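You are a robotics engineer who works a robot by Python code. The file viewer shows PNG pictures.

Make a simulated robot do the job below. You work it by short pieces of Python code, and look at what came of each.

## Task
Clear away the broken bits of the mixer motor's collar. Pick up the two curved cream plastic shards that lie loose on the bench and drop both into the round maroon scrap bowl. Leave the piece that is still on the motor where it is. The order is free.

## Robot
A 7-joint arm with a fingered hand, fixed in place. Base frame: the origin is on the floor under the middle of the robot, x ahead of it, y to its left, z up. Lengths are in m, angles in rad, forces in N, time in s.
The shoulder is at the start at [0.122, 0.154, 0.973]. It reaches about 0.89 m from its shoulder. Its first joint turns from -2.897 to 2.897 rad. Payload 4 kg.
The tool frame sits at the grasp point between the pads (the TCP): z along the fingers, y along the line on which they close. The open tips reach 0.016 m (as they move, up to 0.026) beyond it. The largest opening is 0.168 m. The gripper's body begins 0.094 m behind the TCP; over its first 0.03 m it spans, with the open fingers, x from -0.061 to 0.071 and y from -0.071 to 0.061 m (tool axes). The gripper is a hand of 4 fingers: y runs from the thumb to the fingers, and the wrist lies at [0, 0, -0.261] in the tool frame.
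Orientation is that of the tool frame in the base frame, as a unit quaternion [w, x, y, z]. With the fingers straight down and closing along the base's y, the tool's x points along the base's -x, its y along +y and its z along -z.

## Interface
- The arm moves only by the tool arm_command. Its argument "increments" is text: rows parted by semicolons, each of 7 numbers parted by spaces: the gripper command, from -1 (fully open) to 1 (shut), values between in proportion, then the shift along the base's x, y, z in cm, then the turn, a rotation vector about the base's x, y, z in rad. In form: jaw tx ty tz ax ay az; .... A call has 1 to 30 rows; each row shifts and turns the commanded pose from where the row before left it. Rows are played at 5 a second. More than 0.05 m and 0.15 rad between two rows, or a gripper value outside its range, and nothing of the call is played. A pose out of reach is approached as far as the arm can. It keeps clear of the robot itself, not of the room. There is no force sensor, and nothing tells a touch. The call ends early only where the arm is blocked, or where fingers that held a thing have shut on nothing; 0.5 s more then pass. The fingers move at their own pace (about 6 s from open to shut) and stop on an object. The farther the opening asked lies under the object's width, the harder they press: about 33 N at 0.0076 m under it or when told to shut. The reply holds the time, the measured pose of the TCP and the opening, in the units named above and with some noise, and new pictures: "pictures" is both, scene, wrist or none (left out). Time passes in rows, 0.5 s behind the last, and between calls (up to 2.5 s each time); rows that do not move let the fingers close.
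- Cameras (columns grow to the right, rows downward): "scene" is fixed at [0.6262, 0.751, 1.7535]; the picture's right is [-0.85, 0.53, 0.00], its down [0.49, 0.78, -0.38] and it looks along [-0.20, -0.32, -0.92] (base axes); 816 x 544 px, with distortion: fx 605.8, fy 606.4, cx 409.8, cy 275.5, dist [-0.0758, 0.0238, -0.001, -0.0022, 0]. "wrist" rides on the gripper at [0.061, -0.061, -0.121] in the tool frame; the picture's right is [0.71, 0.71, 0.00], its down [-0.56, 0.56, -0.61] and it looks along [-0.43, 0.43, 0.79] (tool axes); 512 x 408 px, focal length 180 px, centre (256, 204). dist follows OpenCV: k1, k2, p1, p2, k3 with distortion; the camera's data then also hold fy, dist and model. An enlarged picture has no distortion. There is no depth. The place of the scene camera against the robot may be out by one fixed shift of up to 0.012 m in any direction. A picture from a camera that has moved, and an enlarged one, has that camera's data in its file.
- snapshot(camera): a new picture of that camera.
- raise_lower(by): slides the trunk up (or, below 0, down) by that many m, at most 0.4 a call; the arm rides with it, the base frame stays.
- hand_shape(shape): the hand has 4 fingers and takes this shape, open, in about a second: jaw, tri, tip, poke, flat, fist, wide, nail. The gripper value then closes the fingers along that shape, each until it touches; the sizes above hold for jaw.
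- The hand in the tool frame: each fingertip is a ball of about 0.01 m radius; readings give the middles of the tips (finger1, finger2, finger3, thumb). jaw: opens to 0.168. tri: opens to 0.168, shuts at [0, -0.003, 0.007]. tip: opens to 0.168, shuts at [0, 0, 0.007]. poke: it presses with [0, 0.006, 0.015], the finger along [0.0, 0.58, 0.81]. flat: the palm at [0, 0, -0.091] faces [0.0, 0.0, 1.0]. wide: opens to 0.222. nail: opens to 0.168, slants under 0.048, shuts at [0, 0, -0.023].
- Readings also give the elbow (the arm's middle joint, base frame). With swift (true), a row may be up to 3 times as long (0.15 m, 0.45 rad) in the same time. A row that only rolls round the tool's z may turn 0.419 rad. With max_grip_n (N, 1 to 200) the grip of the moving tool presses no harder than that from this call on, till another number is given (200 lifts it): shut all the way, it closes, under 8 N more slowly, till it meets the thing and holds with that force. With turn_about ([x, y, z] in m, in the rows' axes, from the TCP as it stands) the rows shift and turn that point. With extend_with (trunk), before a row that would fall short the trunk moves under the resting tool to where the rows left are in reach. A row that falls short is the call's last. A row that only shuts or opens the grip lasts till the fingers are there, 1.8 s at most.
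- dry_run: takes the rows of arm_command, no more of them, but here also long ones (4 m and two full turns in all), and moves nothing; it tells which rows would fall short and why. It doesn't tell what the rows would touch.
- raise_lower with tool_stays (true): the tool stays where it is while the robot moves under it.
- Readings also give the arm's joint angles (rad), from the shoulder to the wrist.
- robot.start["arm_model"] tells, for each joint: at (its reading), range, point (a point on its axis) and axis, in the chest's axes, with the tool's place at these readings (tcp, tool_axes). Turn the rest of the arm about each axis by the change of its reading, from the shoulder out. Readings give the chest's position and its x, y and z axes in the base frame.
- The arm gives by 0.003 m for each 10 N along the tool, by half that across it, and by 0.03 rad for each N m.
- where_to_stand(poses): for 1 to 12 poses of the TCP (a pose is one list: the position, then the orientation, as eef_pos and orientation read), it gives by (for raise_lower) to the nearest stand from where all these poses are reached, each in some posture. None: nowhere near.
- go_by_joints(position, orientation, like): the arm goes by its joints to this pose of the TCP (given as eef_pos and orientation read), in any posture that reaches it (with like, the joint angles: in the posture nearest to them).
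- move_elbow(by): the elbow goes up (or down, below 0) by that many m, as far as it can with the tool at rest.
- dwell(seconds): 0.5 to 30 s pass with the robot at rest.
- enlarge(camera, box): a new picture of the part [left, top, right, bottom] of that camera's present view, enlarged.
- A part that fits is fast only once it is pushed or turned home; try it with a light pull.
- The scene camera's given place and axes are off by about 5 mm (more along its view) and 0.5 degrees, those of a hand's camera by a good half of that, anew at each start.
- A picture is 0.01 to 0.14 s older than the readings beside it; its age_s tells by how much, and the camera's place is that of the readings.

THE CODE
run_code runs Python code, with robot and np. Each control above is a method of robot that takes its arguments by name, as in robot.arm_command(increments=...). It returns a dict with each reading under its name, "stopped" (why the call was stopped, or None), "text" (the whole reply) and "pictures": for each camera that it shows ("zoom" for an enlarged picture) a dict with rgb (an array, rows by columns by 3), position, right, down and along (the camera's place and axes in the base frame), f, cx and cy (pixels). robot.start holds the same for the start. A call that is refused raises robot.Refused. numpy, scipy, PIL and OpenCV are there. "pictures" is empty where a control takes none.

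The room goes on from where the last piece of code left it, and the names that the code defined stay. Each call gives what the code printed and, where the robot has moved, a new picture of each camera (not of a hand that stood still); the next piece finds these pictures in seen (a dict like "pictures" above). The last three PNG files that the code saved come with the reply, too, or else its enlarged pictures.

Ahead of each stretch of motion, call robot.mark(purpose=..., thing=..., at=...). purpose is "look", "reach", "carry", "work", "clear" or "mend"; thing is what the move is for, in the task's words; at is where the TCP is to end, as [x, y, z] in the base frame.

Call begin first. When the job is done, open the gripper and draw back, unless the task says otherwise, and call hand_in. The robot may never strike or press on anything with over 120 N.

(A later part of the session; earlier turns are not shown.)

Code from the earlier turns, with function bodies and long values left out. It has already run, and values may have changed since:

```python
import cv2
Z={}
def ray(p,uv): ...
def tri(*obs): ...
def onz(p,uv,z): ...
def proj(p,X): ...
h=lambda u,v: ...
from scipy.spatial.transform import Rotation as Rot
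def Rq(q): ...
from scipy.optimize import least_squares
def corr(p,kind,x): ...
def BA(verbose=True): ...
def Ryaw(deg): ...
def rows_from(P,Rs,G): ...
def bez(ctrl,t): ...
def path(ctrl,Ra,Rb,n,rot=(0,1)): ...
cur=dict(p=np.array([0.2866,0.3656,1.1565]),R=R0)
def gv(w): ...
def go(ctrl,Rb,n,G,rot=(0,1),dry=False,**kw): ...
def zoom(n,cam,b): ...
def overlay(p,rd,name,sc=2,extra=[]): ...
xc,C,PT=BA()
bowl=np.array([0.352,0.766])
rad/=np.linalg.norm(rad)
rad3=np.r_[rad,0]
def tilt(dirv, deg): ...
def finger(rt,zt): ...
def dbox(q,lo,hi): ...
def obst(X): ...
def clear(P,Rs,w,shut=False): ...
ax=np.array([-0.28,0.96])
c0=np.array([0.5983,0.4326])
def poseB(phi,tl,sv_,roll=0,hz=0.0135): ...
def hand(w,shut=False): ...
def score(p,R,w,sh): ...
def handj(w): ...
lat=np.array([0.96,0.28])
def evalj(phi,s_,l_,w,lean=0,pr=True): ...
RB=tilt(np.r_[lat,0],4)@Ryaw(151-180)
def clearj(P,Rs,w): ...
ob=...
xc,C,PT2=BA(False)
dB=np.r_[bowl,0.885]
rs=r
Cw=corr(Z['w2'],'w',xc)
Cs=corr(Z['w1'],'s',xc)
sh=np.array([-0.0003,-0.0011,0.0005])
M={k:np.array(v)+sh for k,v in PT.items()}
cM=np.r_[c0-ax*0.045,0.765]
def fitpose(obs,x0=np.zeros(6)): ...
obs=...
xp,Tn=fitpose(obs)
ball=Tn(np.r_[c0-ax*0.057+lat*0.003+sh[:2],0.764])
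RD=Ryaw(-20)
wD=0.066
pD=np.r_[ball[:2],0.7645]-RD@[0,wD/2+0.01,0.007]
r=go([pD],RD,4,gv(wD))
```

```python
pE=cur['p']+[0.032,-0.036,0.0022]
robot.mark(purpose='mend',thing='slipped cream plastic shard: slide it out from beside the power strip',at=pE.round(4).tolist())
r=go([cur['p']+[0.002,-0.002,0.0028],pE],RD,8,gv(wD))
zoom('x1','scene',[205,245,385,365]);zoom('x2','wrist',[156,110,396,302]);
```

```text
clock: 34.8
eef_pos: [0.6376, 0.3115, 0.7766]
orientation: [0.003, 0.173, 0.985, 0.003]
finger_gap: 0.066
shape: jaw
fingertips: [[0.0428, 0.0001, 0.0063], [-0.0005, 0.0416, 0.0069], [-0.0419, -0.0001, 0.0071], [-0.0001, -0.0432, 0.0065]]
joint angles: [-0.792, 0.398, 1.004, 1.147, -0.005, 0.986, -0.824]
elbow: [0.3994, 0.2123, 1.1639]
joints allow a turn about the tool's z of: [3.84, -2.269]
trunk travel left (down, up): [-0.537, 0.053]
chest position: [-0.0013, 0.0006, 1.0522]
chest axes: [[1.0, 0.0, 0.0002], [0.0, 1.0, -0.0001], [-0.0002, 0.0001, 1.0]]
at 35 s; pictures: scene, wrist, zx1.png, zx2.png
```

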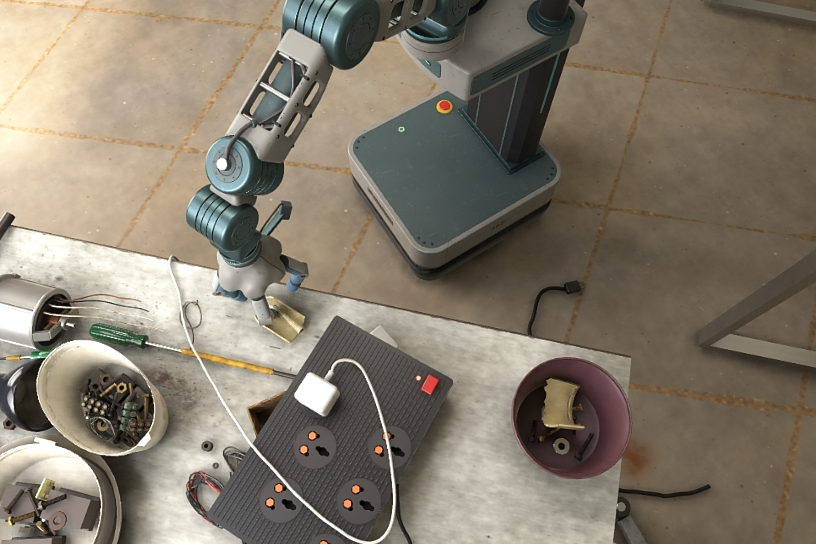

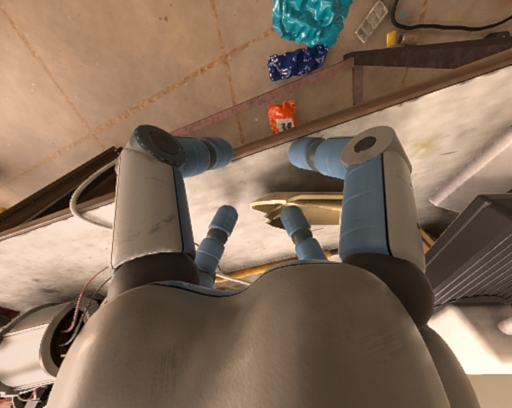

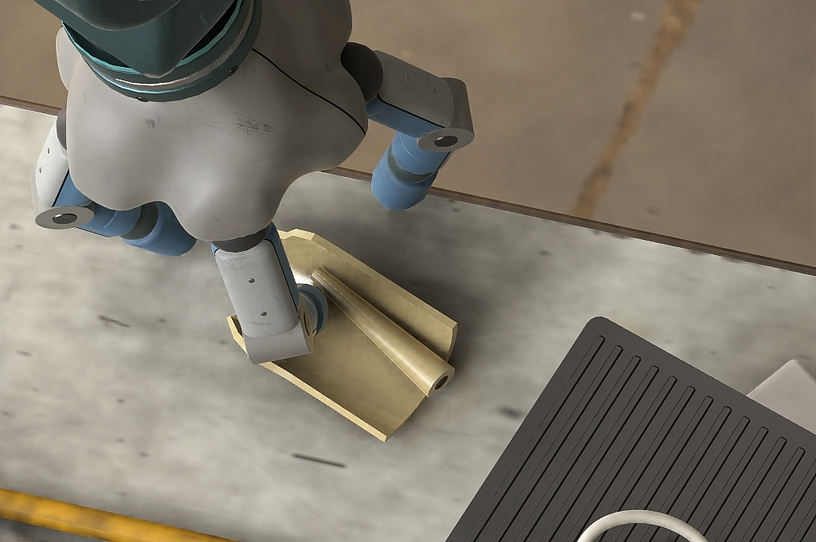

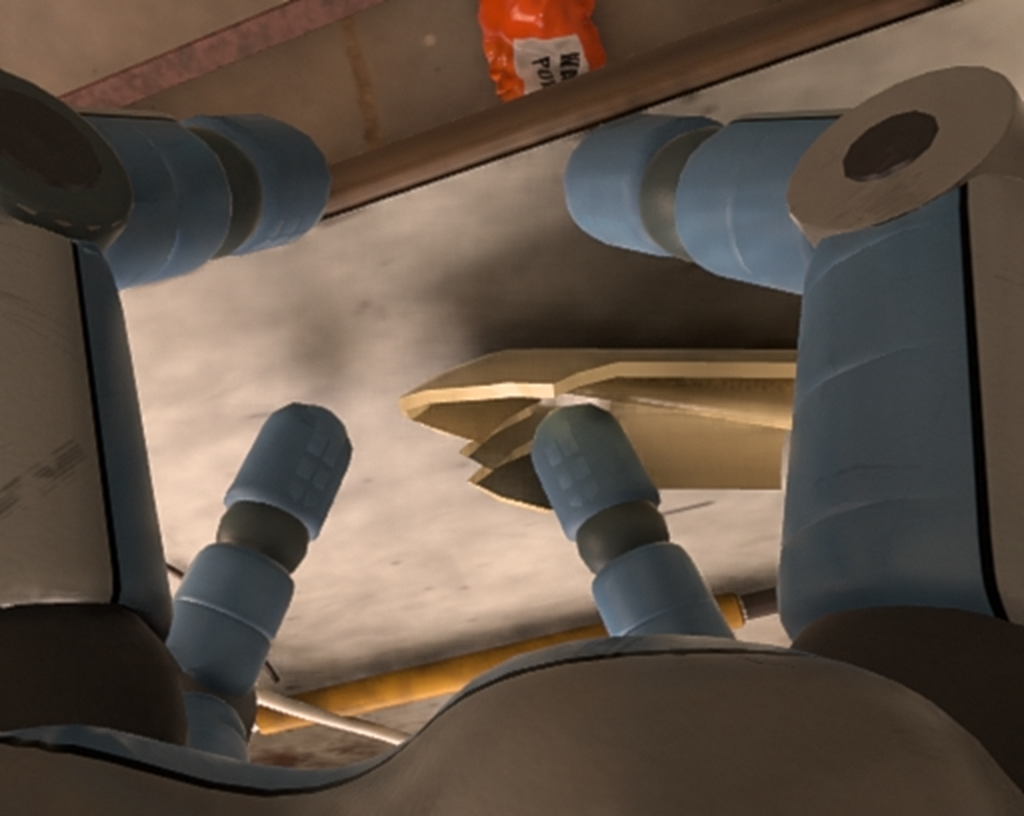

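```python
Cw=corr(Z['x2'],'w',xc);Cs=corr(Z['x1'],'s',xc)
obs=[(Cw,n,h(*uv)) for n,uv in dict(t4=(399,403),tipM=(461,452),tipL=(467,483),step=(622,366)).items()]+[(Cs,n,uv) for n,uv in dict(step=(314,234),corner=(385,441),corner2=(457,324),tipL=(227,318),t1=(298,230),ribend=(317,273)).items()]
xq,Tq=fitpose(obs)
for n in ['corner','corner2','ribtop','ribend','mid','step2','tipL','tipM','t5','t4','step']: print(n,Tq(M[n]).round(4))
print('ball',np.array(r['eef_pos'])+Rq(r['orientation'])@r['fingertips'][1])
cg=np.r_[c0-ax*0.046+sh[:2],0.766]
print(Tq(cg),Tn(cg)+[0.031,-0.038,0])
cN=Tn(cg)+[0.031,-0.038,0]
W3=np.r_[cN[:2],0.803];RG=Ryaw(-19)
robot.mark(purpose='mend',thing='slipped cream plastic shard: grasp it again, lower',at=[round(cN[0],4),round(cN[1],4),0.768])
r=go([cur['p']+[0,0,0.035],cur['p']+[0,0,0.038],W3],RG,9,np.r_[[gv(wD)]*3,np.linspace(gv(0.075),gv(0.102),4),[gv(0.102)]*3])
zoom('y1','scene',[205,245,385,365]);zoom('y2','wrist',[156,90,356,250]);
```

```text
pose [ 0.0354 -0.0265  0.0022] [-8.9 19.7  6.4] res mm [  1.   -0.1   0.2   0.7   0.7   0.4 -10.1   4.1   2.7   0.6   0.5   1.
   1.5   1.9   1.1  -1.3   1.9  -0.9   1.6  -0.4   1.1]
corner [0.6514 0.4129 0.7597]
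corner2 [0.6064 0.394  0.7747]
ribtop [0.6226 0.4069 0.7637]
ribend [0.6399 0.3427 0.7678]
mid [0.6698 0.3706 0.7636]
step2 [0.6768 0.3603 0.7683]
tipL [0.6771 0.3386 0.7662]
tipM [0.6695 0.3325 0.7659]
t5 [0.6618 0.3153 0.7691]
t4 [0.656  0.312  0.7722]
step [0.633  0.3358 0.7817]
ball [0.65229251 0.35047281 0.76999167]
[0.64686217 0.36108704 0.768385  ] [0.64464029 0.35810368 0.76542048]
clock: 36.9
eef_pos: [0.6449, 0.3596, 0.8038]
orientation: [-0.002, 0.166, 0.986, 0.001]
finger_gap: 0.1016
shape: jaw
fingertips: [[0.0601, -0.0005, 0.0065], [-0.0004, 0.0601, 0.0082], [-0.06, -0.0002, 0.0072], [-0.0002, -0.0595, 0.0065]]
joint angles: [-0.756, 0.272, 1.07, 0.911, -0.012, 1.161, -0.745]
elbow: [0.401, 0.2294, 1.1444]
joints allow a turn about the tool's z of: [3.84, -2.269]
trunk travel left (down, up): [-0.537, 0.053]
chest position: [-0.0011, 0.0007, 1.0522]
chest axes: [[1.0, 0.0, 0.0], [0.0, 1.0, -0.0002], [0.0, 0.0002, 1.0]]
at 37 s; pictures: scene, wrist, zy1.png, zy2.png
```

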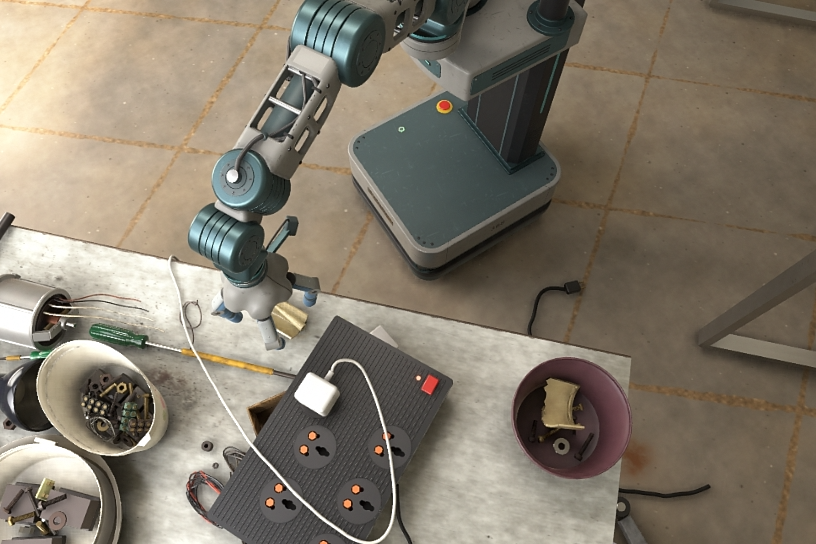

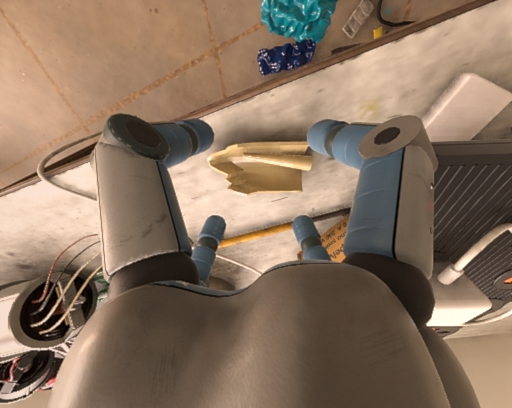

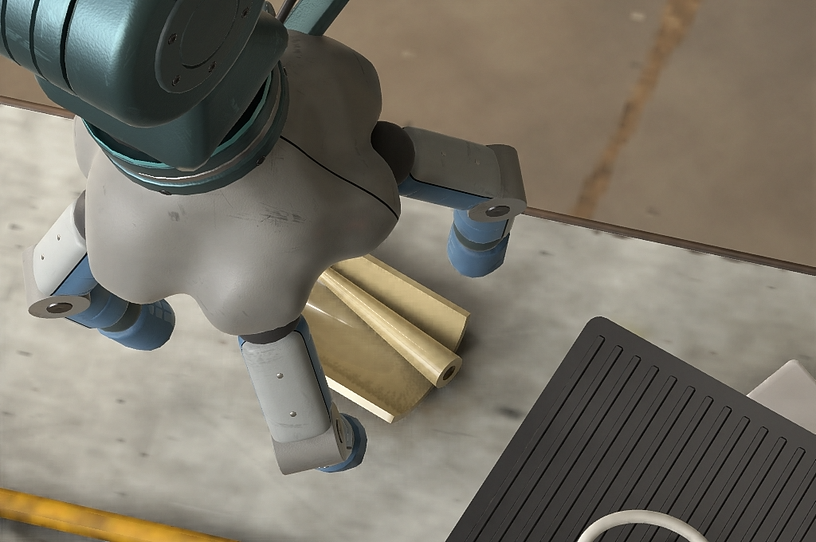

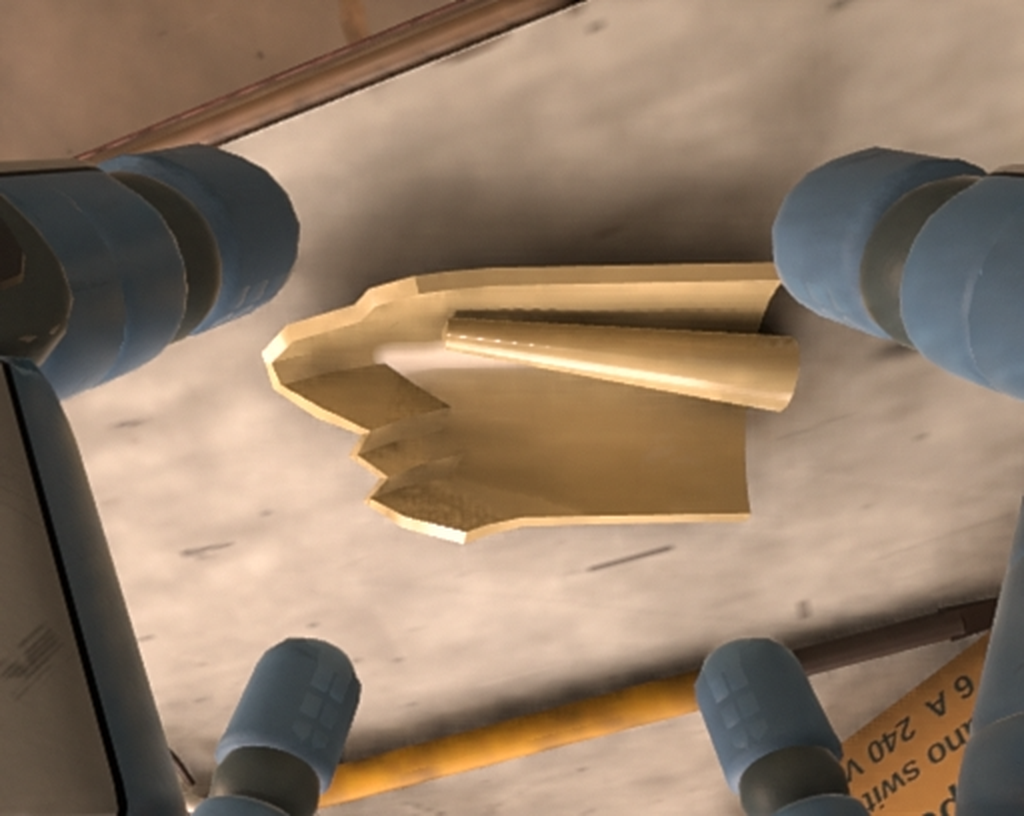

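```python
a1=Z['y2']['rgb'].astype(float)
zoom('y1','scene',[205,245,385,365]);zoom('y2','wrist',[156,90,356,250]);
print('diff',np.abs(cv2.GaussianBlur(a1-Z['y2']['rgb'],(0,0),1.5)).max())
Cw=corr(Z['y2'],'w',xc);Cs=corr(Z['y1'],'s',xc)
obs=[(Cw,n,h(*uv)) for n,uv in dict(t4=(261,355),t5=(273,390),tipM=(351,457),tipL=(366,503),step=(415,278),step2=(464,543),corner=(750,520),t1=(367,289),ribend=(449,330)).items()]+[(Cs,n,uv) for n,uv in dict(corner=(391,422),corner2=(470,313)).items()]
xq,Tq=fitpose(obs)
for n in ['corner','corner2','ribtop','ribend','mid','step2','tipL','tipM','t5','t4','t1','step']: print(n,Tq(M[n]).round(4))
print('bench check',proj(Cw,M['_line1'])*2-[587,570],proj(Cw,M['_line2'])*2-[674,547])
M['mid2']=np.array([0.586,0.378,0.767])
names=['corner','mid','step2','l2','tipL','tipM','t5','t4','t3','t2','t1','step','mid2','corner2','corner']
def evalg(c,yaw,w,T):
    O=np.array([T(M[k]) for k in names]);E=np.concatenate([np.linspace(a,b,40) for a,b in zip(O[:-1],O[1:])])
    e0=(O[0]+O[-2])/2;a_=(T(np.r_[c0+ax*0.1,0.765])-T(np.r_[c0,0.765]))[:2];a_/=np.linalg.norm(a_);l_=np.array([a_[1],-a_[0]]);R=Ryaw(yaw);o=[]
    for nm,d in (('f1',[1,0,0]),('f2',[0,1,0]),('f3',[-1,0,0]),('th',[0,-1,0])):
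        d=R@d;gap=np.linalg.norm((E-(c+d*(w/2+0.01)))[:,:2],axis=1).min()-0.01
        for rr in np.arange(0.08,0.01,-0.0005):
            D=np.linalg.norm(E-(c+d*rr),axis=1)
            if D.min()<0.0105: break
        e=E[D.argmin()];n=(e-(c+d*rr))/D.min()
        o.append('%s gap%.0f r%.0f s%.0f h%.0f n(%.2f %.2f %.2f)'%(nm,gap*1e3,rr*1e3,-(e-e0)[:2]@a_*1e3,(e[2]-0.7505)*1e3,n[:2]@l_,n[:2]@a_,n[2]))
    print(c.round(4),round(np.degrees(np.arctan2(a_[1],a_[0])),1),' | '.join(o))
for s_ in (0.038,0.042,0.046):
    c=Tq(np.r_[c0-ax*s_+sh[:2],0.766]);c[2]=0.761;evalg(c,-19,0.102,Tq)
```

```text
diff 24.38740950550997
pose [ 0.033  -0.0304  0.0005] [ 0.8 -1.6 11. ] res mm [ 0.3 -0.3  0.3 -0.2 -0.3  0.  -0.2  0.1  0.2  0.2  0.2  0.2 -0.1 -0.6
  0.4 -0.3 -0.2  0.7 -0.1 -0.3 -0.5  0.   0.2]
corner [0.6456 0.4095 0.7696]
corner2 [0.6006 0.3861 0.7641]
ribtop [0.618  0.4016 0.7621]
ribend [0.64   0.3388 0.7601]
mid [0.6663 0.3681 0.7719]
step2 [0.6724 0.3574 0.7768]
tipL [0.6758 0.3366 0.7709]
tipM [0.6694 0.3305 0.7669]
t5 [0.6631 0.3127 0.7639]
t4 [0.657  0.3085 0.7641]
t1 [0.6352 0.3221 0.7671]
step [0.6296 0.3288 0.7692]
bench check [ 2.95000327 -3.4761241 ] [ 0.56801501 -3.80605282]
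[0.6406 0.364  0.761 ] 117.3 f1 gap8 r51 s1 h14 n(0.95 -0.01 0.31) | f2 gap9 r42 s8 h20 n(-0.49 0.08 0.87) | f3 gap12 r10 s45 h21 n(0.85 0.03 0.53) | th gap11 r45 s69 h17 n(0.74 0.00 0.67)
[0.6424 0.3605 0.761 ] 117.3 f1 gap7 r51 s5 h14 n(0.94 0.02 0.33) | f2 gap9 r41 s13 h20 n(-0.46 0.04 0.89) | f3 gap14 r10 s46 h21 n(0.84 0.17 0.52) | th gap13 r45 s73 h17 n(0.81 0.05 0.58)
[0.6442 0.3569 0.761 ] 117.3 f1 gap7 r51 s9 h14 n(0.94 0.05 0.35) | f2 gap9 r40 s18 h20 n(-0.40 0.03 0.91) | f3 gap16 r10 s48 h22 n(0.81 0.24 0.54) | th gap15 r43 s73 h17 n(0.74 0.32 0.60)
at 37 s; pictures: zy1.png, zy2.png
```

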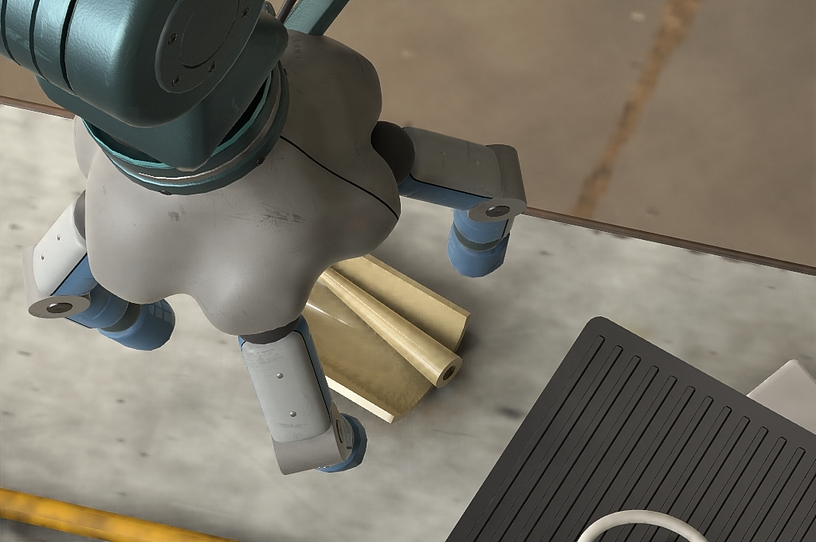

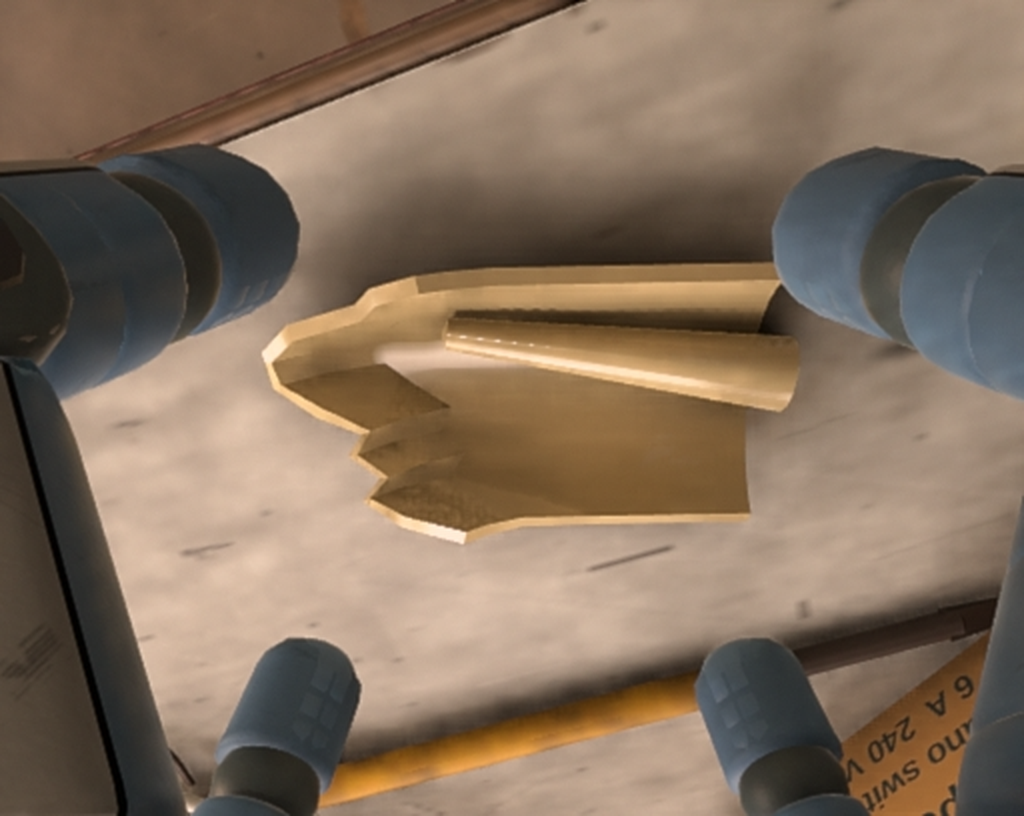

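```python
gN=np.array([0.6404,0.3566,0.7685]);RG=Ryaw(115.3-180)
print(clearj([gN+[0,0,0.027]]*5+[gN],[Ryaw(y) for y in (-19,-30,-42,-54,-64.7)]+[RG],0.116))
p0=np.array(r['eef_pos']);n=12
k=np.clip(np.arange(n+1)/8,0,1);k=0.7*k*k*(3-2*k)+0.3*k
zz=np.array([0,0.01,0.03,0.06,0.09,0.13,0.18,0.25,0.37,0.57,0.78,0.93,1])
P=np.array([np.r_[p0[:2]+(gN-p0)[:2]*a,p0[2]+(gN-p0)[2]*b] for a,b in zip(k,zz)]);Rs=[Ryaw(-19-45.7*a) for a in k]
robot.mark(purpose='mend',thing='slipped cream plastic shard: grasp it again, lower',at=gN.tolist())
r=robot.arm_command(increments=rows_from(P,Rs,gv(0.116)));print(r['text']);cur['p']=gN;cur['R']=RG
zoom('y1','scene',[205,245,385,365]);zoom('y2','wrist',[156,100,356,260]);
```

```text
{'strip': (0.0079, 'f1', 5), 'charger': (0.0428, 'f2', 0), 'cable': (0.0536, 'f1', 4), 'rim': (0.3153, 'f1', 3), 'bench': (0.0015, 'f2', 5)}
clock: 39.8
eef_pos: [0.6398, 0.3548, 0.7678]
orientation: [-0.002, 0.534, 0.846, 0.001]
finger_gap: 0.1158
shape: jaw
fingertips: [[0.0673, 0.0001, 0.0074], [0.0, 0.0667, 0.0058], [-0.0668, 0.0005, 0.0067], [0.0002, -0.066, 0.0066]]
joint angles: [-0.852, 0.4, 1.141, 0.908, -0.007, 1.093, 0.016]
elbow: [0.3987, 0.2361, 1.1281]
joints allow a turn about the tool's z of: [2.967, -3.142]
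trunk travel left (down, up): [-0.537, 0.053]
chest position: [-0.0006, 0.0003, 1.0523]
chest axes: [[1.0, 0.0, -0.0001], [0.0, 1.0, -0.0002], [0.0001, 0.0002, 1.0]]
at 40 s; pictures: scene, wrist, zy1.png, zy2.png
```

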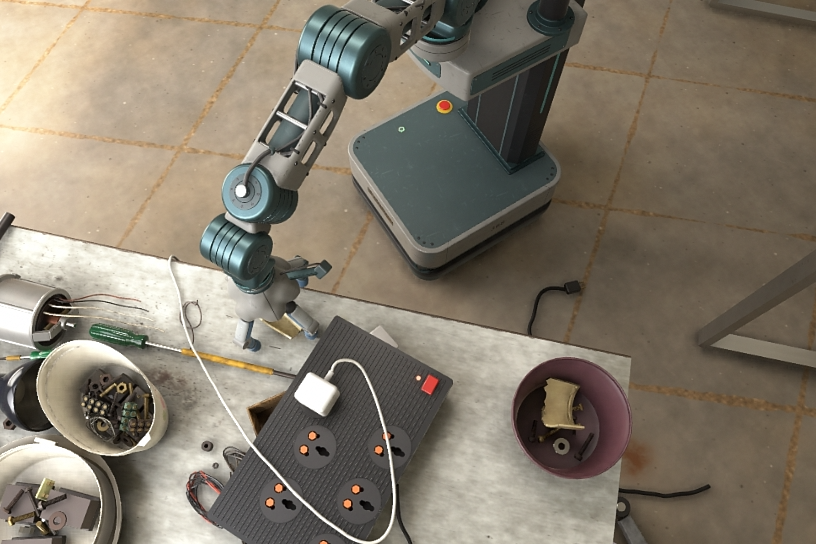

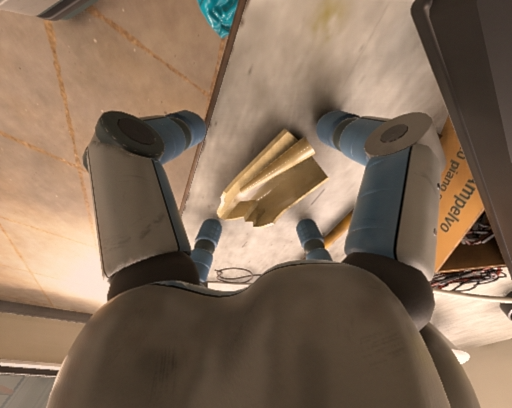

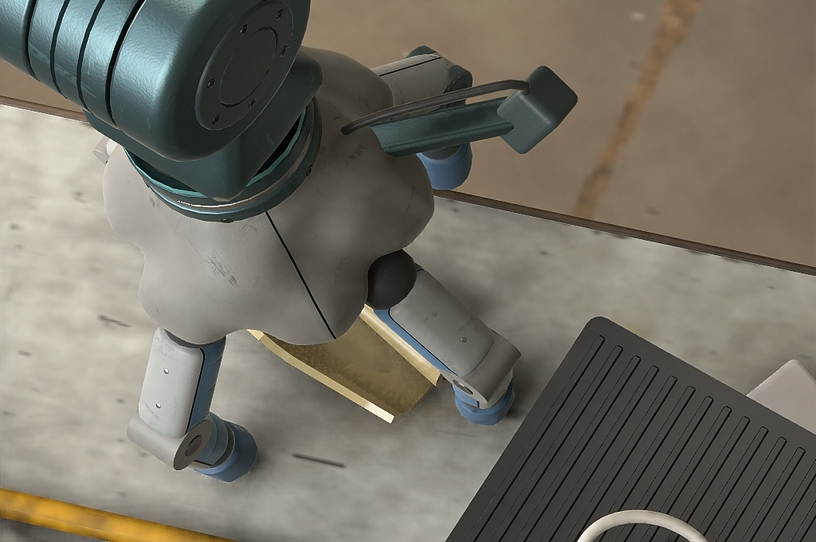

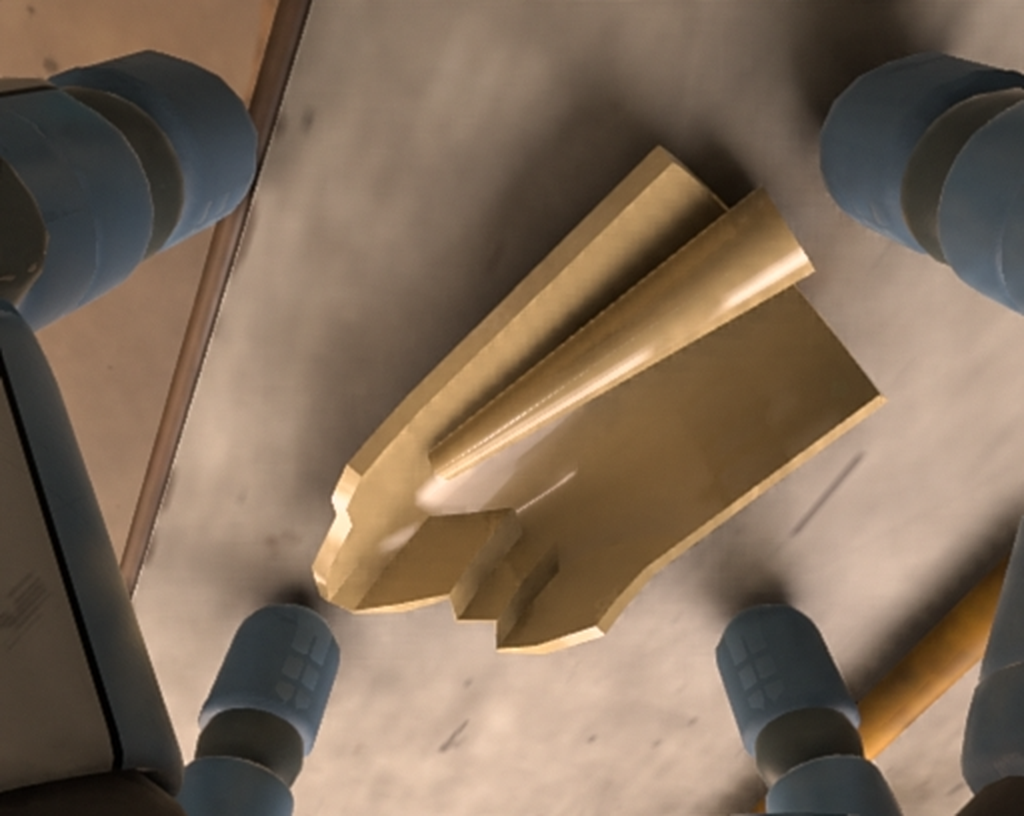

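```python
r=robot.arm_command(increments='; '.join(['1 0 0 0 0 0 0']*4),max_grip_n=9);print(r['text'])
zoom('y1','scene',[205,245,385,365]);zoom('y2','wrist',[156,100,356,260]);
```

```text
clock: 43.8
eef_pos: [0.6399, 0.3551, 0.7681]
orientation: [-0.002, 0.534, 0.846, 0.001]
finger_gap: 0.0341
shape: jaw
fingertips: [[0.0347, -0.0003, 0.0042], [0.0, 0.0092, 0.0015], [-0.0321, -0.0003, 0.0031], [-0.0006, -0.0107, 0.0025]]
joint angles: [-0.852, 0.398, 1.143, 0.906, -0.007, 1.094, 0.016]
elbow: [0.3987, 0.2361, 1.1281]
joints allow a turn about the tool's z of: [2.967, -3.142]
trunk travel left (down, up): [-0.537, 0.053]
chest position: [-0.0006, 0.0003, 1.0523]
chest axes: [[1.0, 0.0, -0.0001], [0.0, 1.0, -0.0002], [0.0001, 0.0002, 1.0]]
at 44 s; pictures: scene, wrist, zy1.png, zy2.png
```

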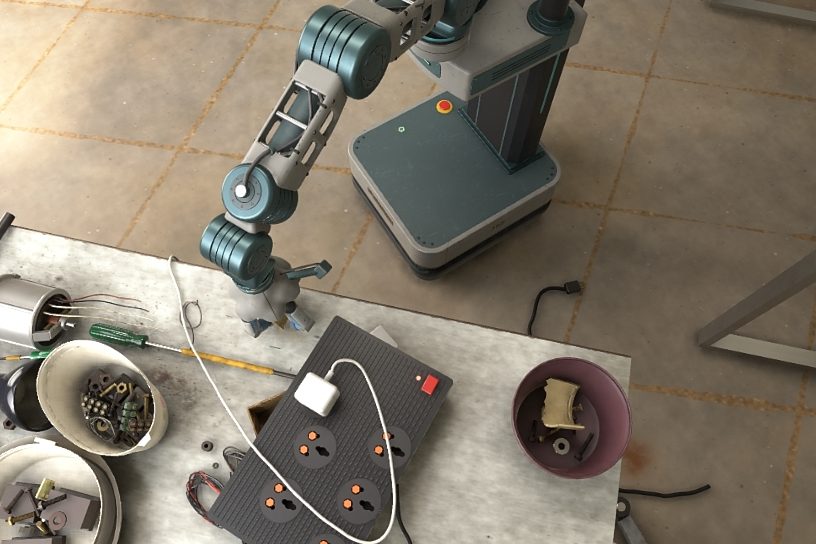

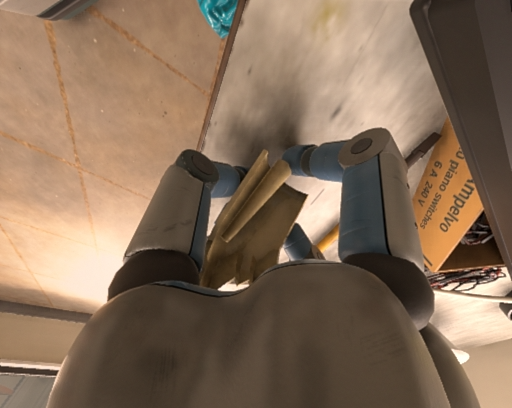

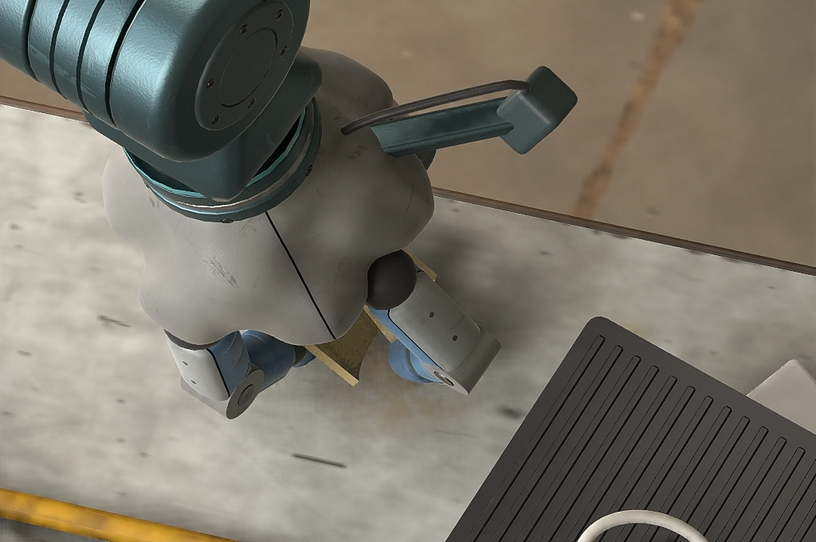

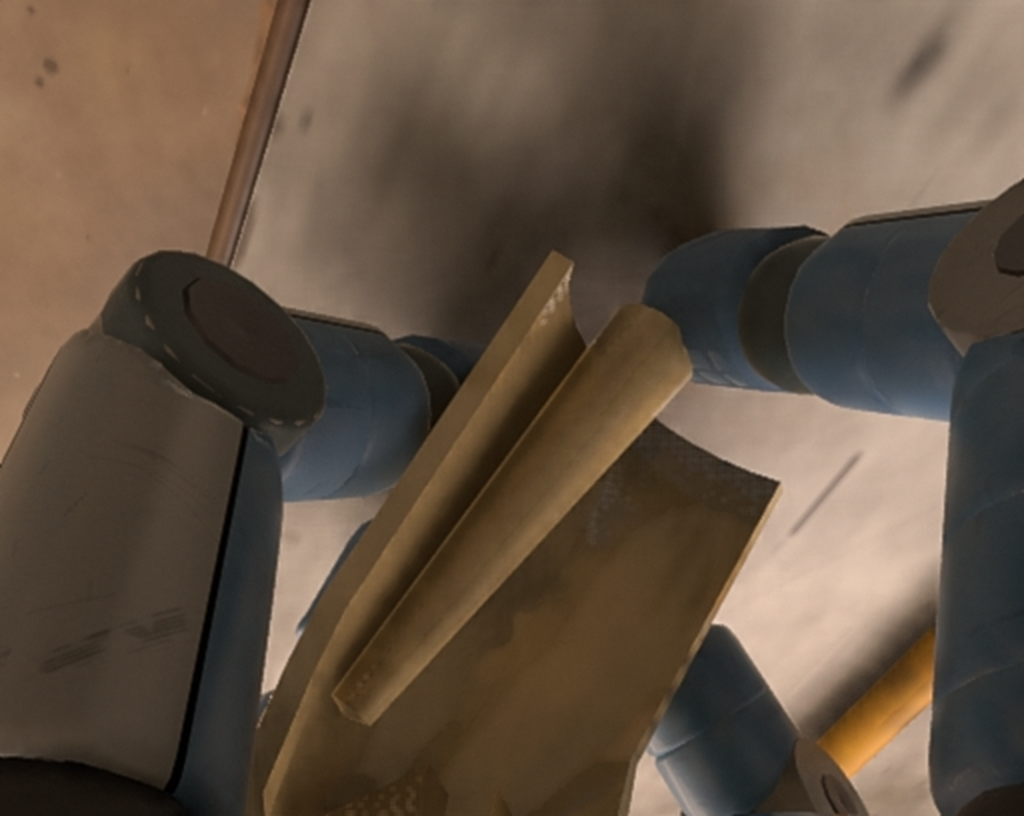

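```python
rg=r;Cw=corr(Z['y2'],'w',xc);Cs=corr(Z['y1'],'s',xc)
def fitpose(obs,x0=np.zeros(6)):
    def T(x,X): return Rot.from_rotvec(x[3:]).apply(X-cM)+cM+x[:3]
    def res(x): return np.concatenate([(proj(c,T(x,M[n]))-uv)/c['f']*((T(x,M[n])-c['position'])@c['along'])*1e3 for c,n,uv in obs])
    o=least_squares(res,x0);print('pose',o.x[:3].round(4),np.degrees(o.x[3:]).round(1),'res mm',o.fun.round(1))
    return o.x,(lambda X:T(o.x,np.array(X)))
obs=[(Cw,n,h(*uv)) for n,uv in dict(corner=(782,484),corner2=(555,250),ribtop=(666,340),ribend=(352,710)).items()]+[(Cs,n,uv) for n,uv in dict(corner=(355,386),corner2=(437,276)).items()]
xg,Tg=fitpose(obs,xq)
Rt=Rq(rg['orientation'])
for n in ['corner','corner2','ribtop','ribend','mid','step2','tipL','tipM','t5','t4','t1','step']: print(n,(Rt.T@(Tg(M[n])-rg['eef_pos'])).round(4))
print([np.round(p,3) for p,_ in finger(0.032,0.003)])
print([np.round(p,3) for p,_ in finger(0.01,0.002)])
zoom('y3','wrist',[136,120,376,312]);
```

```text
pose [ 0.0301 -0.0377  0.0403] [-42.3 -11.    6. ] res mm [ 0.2  0.4  0.2  0.5 -0.2 -0.4  0.7 -0.7 -0.1 -0.6 -0.  -0.4]
corner [ 0.029   0.0251 -0.0076]
corner2 [ 0.0299 -0.026  -0.0079]
ribtop [ 0.0306 -0.0037 -0.0006]
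ribend [-0.0174 -0.014  -0.0455]
mid [-0.0027  0.0242 -0.0414]
step2 [-0.0083  0.0251 -0.0534]
tipL [-0.0262  0.0177 -0.0635]
tipM [-0.03    0.0088 -0.0631]
t5 [-0.04   -0.0054 -0.071 ]
t4 [-0.0398 -0.0127 -0.0724]
t1 [-0.0207 -0.0251 -0.0603]
step [-0.0129 -0.0266 -0.056 ]
[array([ 0.046, -0.095]), array([ 0.05 , -0.085]), array([ 0.054, -0.075]), array([ 0.058, -0.065]), array([ 0.063, -0.054]), array([ 0.067, -0.044]), array([ 0.06 , -0.035]), array([ 0.054, -0.027]), array([ 0.049, -0.019]), array([ 0.043, -0.012]), array([ 0.037, -0.004]), array([0.032, 0.003])]
[array([ 0.046, -0.095]), array([ 0.047, -0.084]), array([ 0.048, -0.073]), array([ 0.049, -0.062]), array([ 0.05 , -0.051]), array([ 0.05, -0.04]), array([ 0.042, -0.032]), array([ 0.036, -0.025]), array([ 0.029, -0.018]), array([ 0.023, -0.011]), array([ 0.016, -0.004]), array([0.01 , 0.002])]
at 44 s; pictures: zy3.png
```

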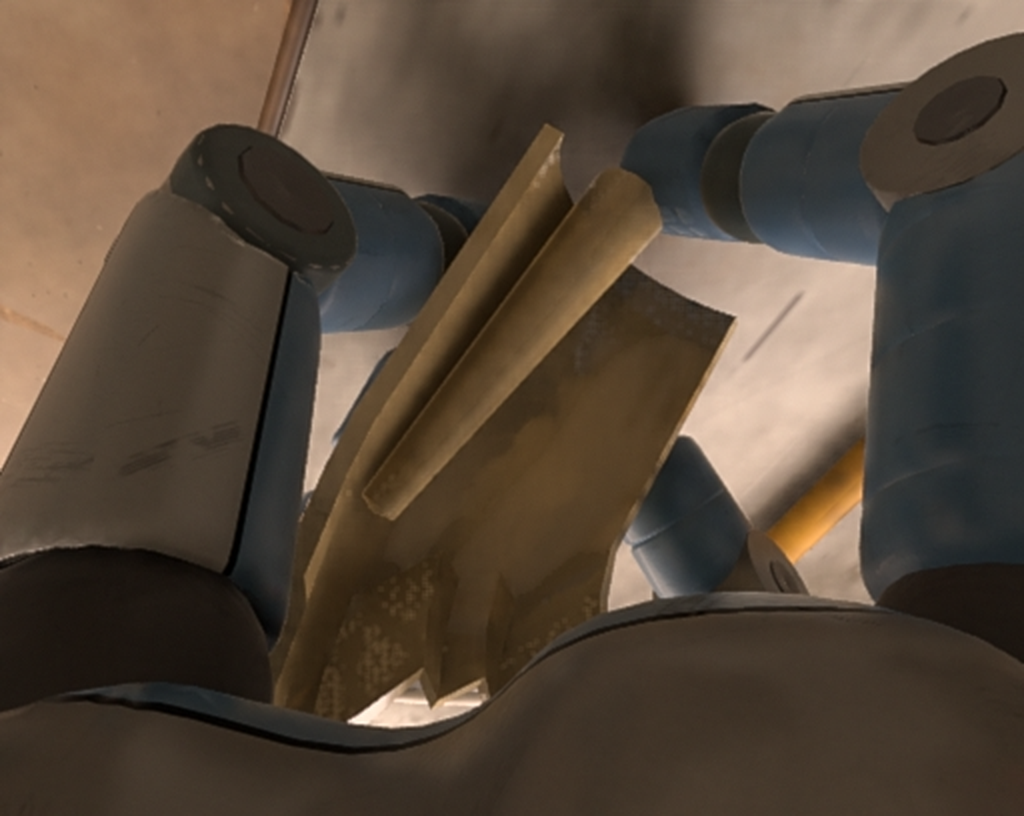

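```python
dB=np.r_[bowl,0.88]
robot.mark(purpose='carry',thing='second cream plastic shard to the maroon scrap bowl',at=dB.tolist())
r=go([cur['p']+[0,0,0.06]],RG,7,1)
zoom('y4','wrist',[136,120,376,312]);
RdB=tilt(rad3,28)@Ryaw(-80)
ctrlC=[cur['p']+[0,0,0.14],[0.58,0.44,0.96],[0.42,0.66,0.96],dB+[0,0,0.09],dB]
P,Rs=path([cur['p']]+ctrlC,cur['R'],RdB,26,(0.15,0.85));print(clearj(P,Rs,0.05),clearj(P[-1:],Rs[-1:],0.09),clearj(P[-1:],Rs[-1:],0.115))
go(ctrlC,RdB,26,1,rot=(0.15,0.85),dry=True)
```

```text
clock: 45.7
eef_pos: [0.6401, 0.3553, 0.8279]
orientation: [-0.002, 0.534, 0.846, 0.001]
finger_gap: 0.0157
shape: jaw
fingertips: [[0.0295, -0.0002, 0.0047], [0.0007, 0.0064, 0.004], [-0.0199, 0.0001, 0.0025], [-0.0006, -0.0079, 0.0065]]
joint angles: [-0.841, 0.386, 1.023, 0.913, -0.009, 1.204, 0.021]
elbow: [0.3861, 0.2333, 1.1575]
joints allow a turn about the tool's z of: [2.967, -3.142]
trunk travel left (down, up): [-0.537, 0.053]
chest position: [-0.0007, 0.0003, 1.0523]
chest axes: [[1.0, 0.0, 0.0], [0.0, 1.0, -0.0002], [0.0, 0.0002, 1.0]]
{'strip': (0.041, 'f1', 0), 'charger': (0.0528, 'f1', 0), 'cable': (0.0687, 'f1', 0), 'rim': (0.0257, 'f3', 26), 'bench': (0.0615, 'f1', 0)} {'strip': (0.1137, 'f3', 0), 'charger': (0.2634, 'f3', 0), 'cable': (0.13, 'f3', 0), 'rim': (0.0187, 'f3', 0), 'bench': (0.0917, 'f3', 0)} {'strip': (0.112, 'f3', 0), 'charger': (0.2611, 'f3', 0), 'cable': (0.129, 'f3', 0), 'rim': (0.0107, 'f3', 0), 'bench': (0.0866, 'f3', 0)}
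every row is in reach
fingertips at the last pose, as now bent (base frame): [[0.346, 0.793, 0.887], [0.358, 0.768, 0.878], [0.356, 0.747, 0.87], [0.345, 0.767, 0.873]]
at 46 s; pictures: scene, wrist, zy4.png
```

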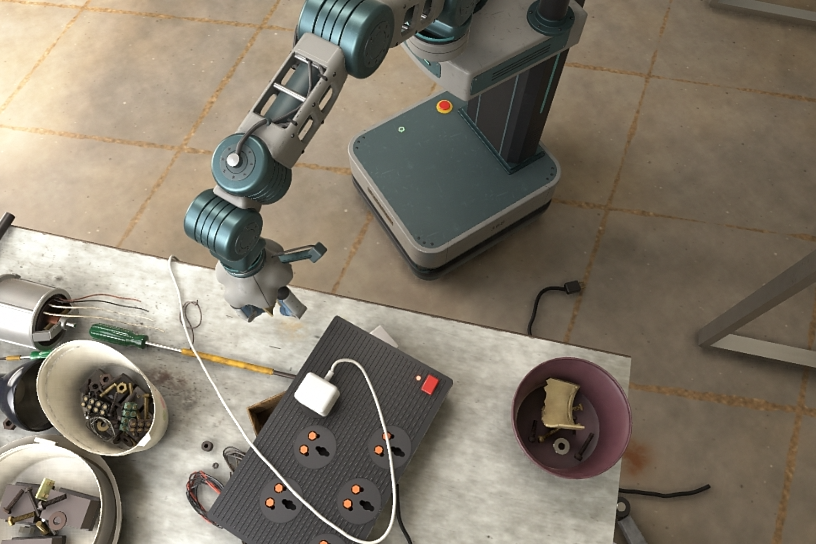

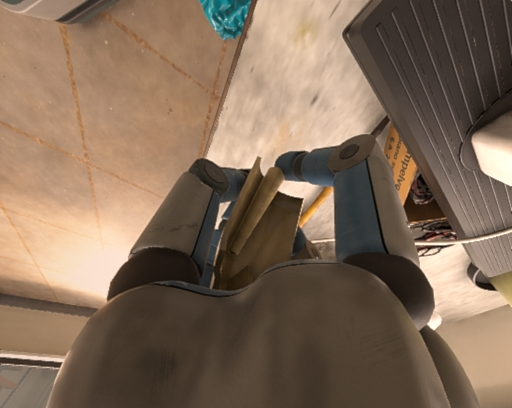

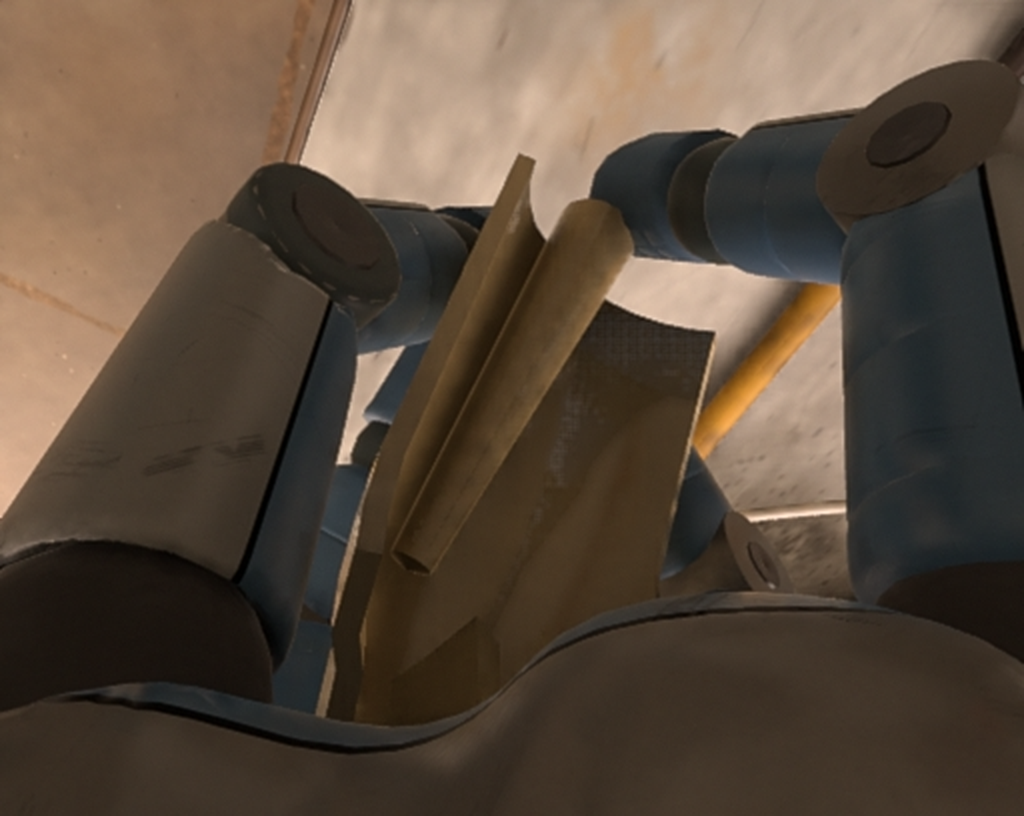

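```python
zoom('y5','wrist',[136,120,376,312]);zoom('y6','scene',[190,230,340,330]);
Cw=corr(Z['y4'],'w',xc)
obs=[(Cw,n,h(*uv)) for n,uv in dict(corner=(717,332),corner2=(519,154),ribtop=(600,225),ribend=(411,563),step=(357,551)).items()]
xg,Tg=fitpose(obs,xg);Rt=Rq(r['orientation'])
for n in ['corner','corner2','ribtop','ribend','mid','step2','tipL','t4','step']: print(n,(Rt.T@(Tg(M[n])-r['eef_pos'])).round(4))
```

```text
pose [ 0.0278 -0.0343  0.1105] [-58.1 -17.1   7.4] res mm [-0.2  0.4 -0.5 -0.   0.4 -0.3  0.2 -0.2 -0.   0.1]
corner [ 0.0238  0.0225 -0.0093]
corner2 [ 0.023  -0.0285 -0.0105]
ribtop [ 0.0223 -0.0064 -0.0028]
ribend [-0.011  -0.0141 -0.06  ]
mid [ 0.0032  0.0233 -0.0508]
step2 [ 0.0014  0.0246 -0.0639]
tipL [-0.013   0.0181 -0.0789]
t4 [-0.0246 -0.0116 -0.0921]
step [-0.004  -0.0268 -0.069 ]
at 46 s; pictures: zy5.png, zy6.png
```

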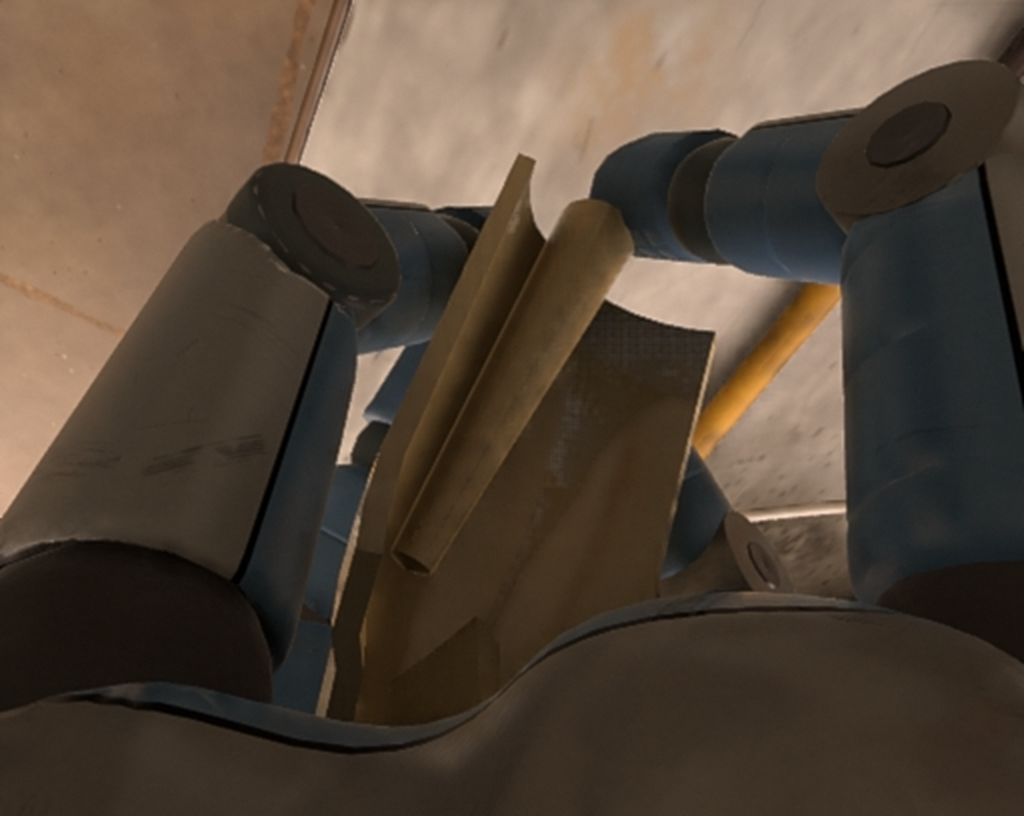

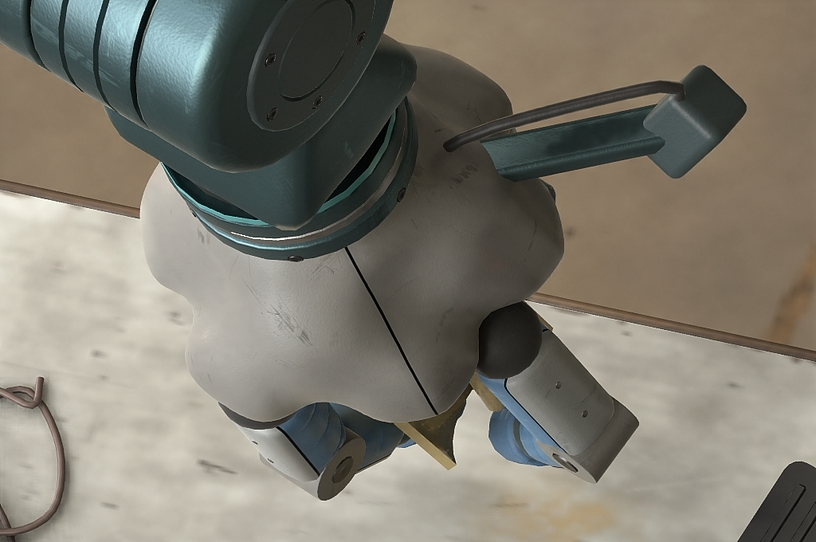

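```python
RdB=tilt(rad3,28)@Ryaw(-85);dB=np.r_[bowl-0.003*rad,0.88]
ctrlC=[cur['p']+[0,0,0.14],[0.58,0.44,0.95],[0.42,0.66,0.95],dB+[0,0,0.08],dB]
robot.mark(purpose='carry',thing='second cream plastic shard to the maroon scrap bowl',at=dB.round(4).tolist())
r=go(ctrlC,RdB,24,1,rot=(0.12,0.85))
zoom('z1','scene',[450,310,690,490]);zoom('z2','wrist',[96,40,416,296]);
```

```text
clock: 51.1
eef_pos: [0.3505, 0.7628, 0.8802]
orientation: [-0.09, 0.655, 0.716, 0.226]
finger_gap: 0.0013
shape: jaw
fingertips: [[0.0208, 0.0, 0.0034], [0.0012, 0.0064, 0.0087], [-0.0165, -0.0001, 0.0022], [-0.0003, -0.0081, 0.0091]]
joint angles: [-1.33, 0.168, 1.033, 0.819, -0.031, 0.799, 1.101]
elbow: [0.1969, 0.3841, 1.1553]
joints allow a turn about the tool's z of: [1.92, -4.014]
trunk travel left (down, up): [-0.537, 0.053]
chest position: [-0.0007, 0.0004, 1.0518]
chest axes: [[1.0, 0.0, 0.0], [0.0, 1.0, -0.0003], [0.0, 0.0003, 1.0]]
at 51 s; pictures: scene, wrist, zz1.png, zz2.png
```

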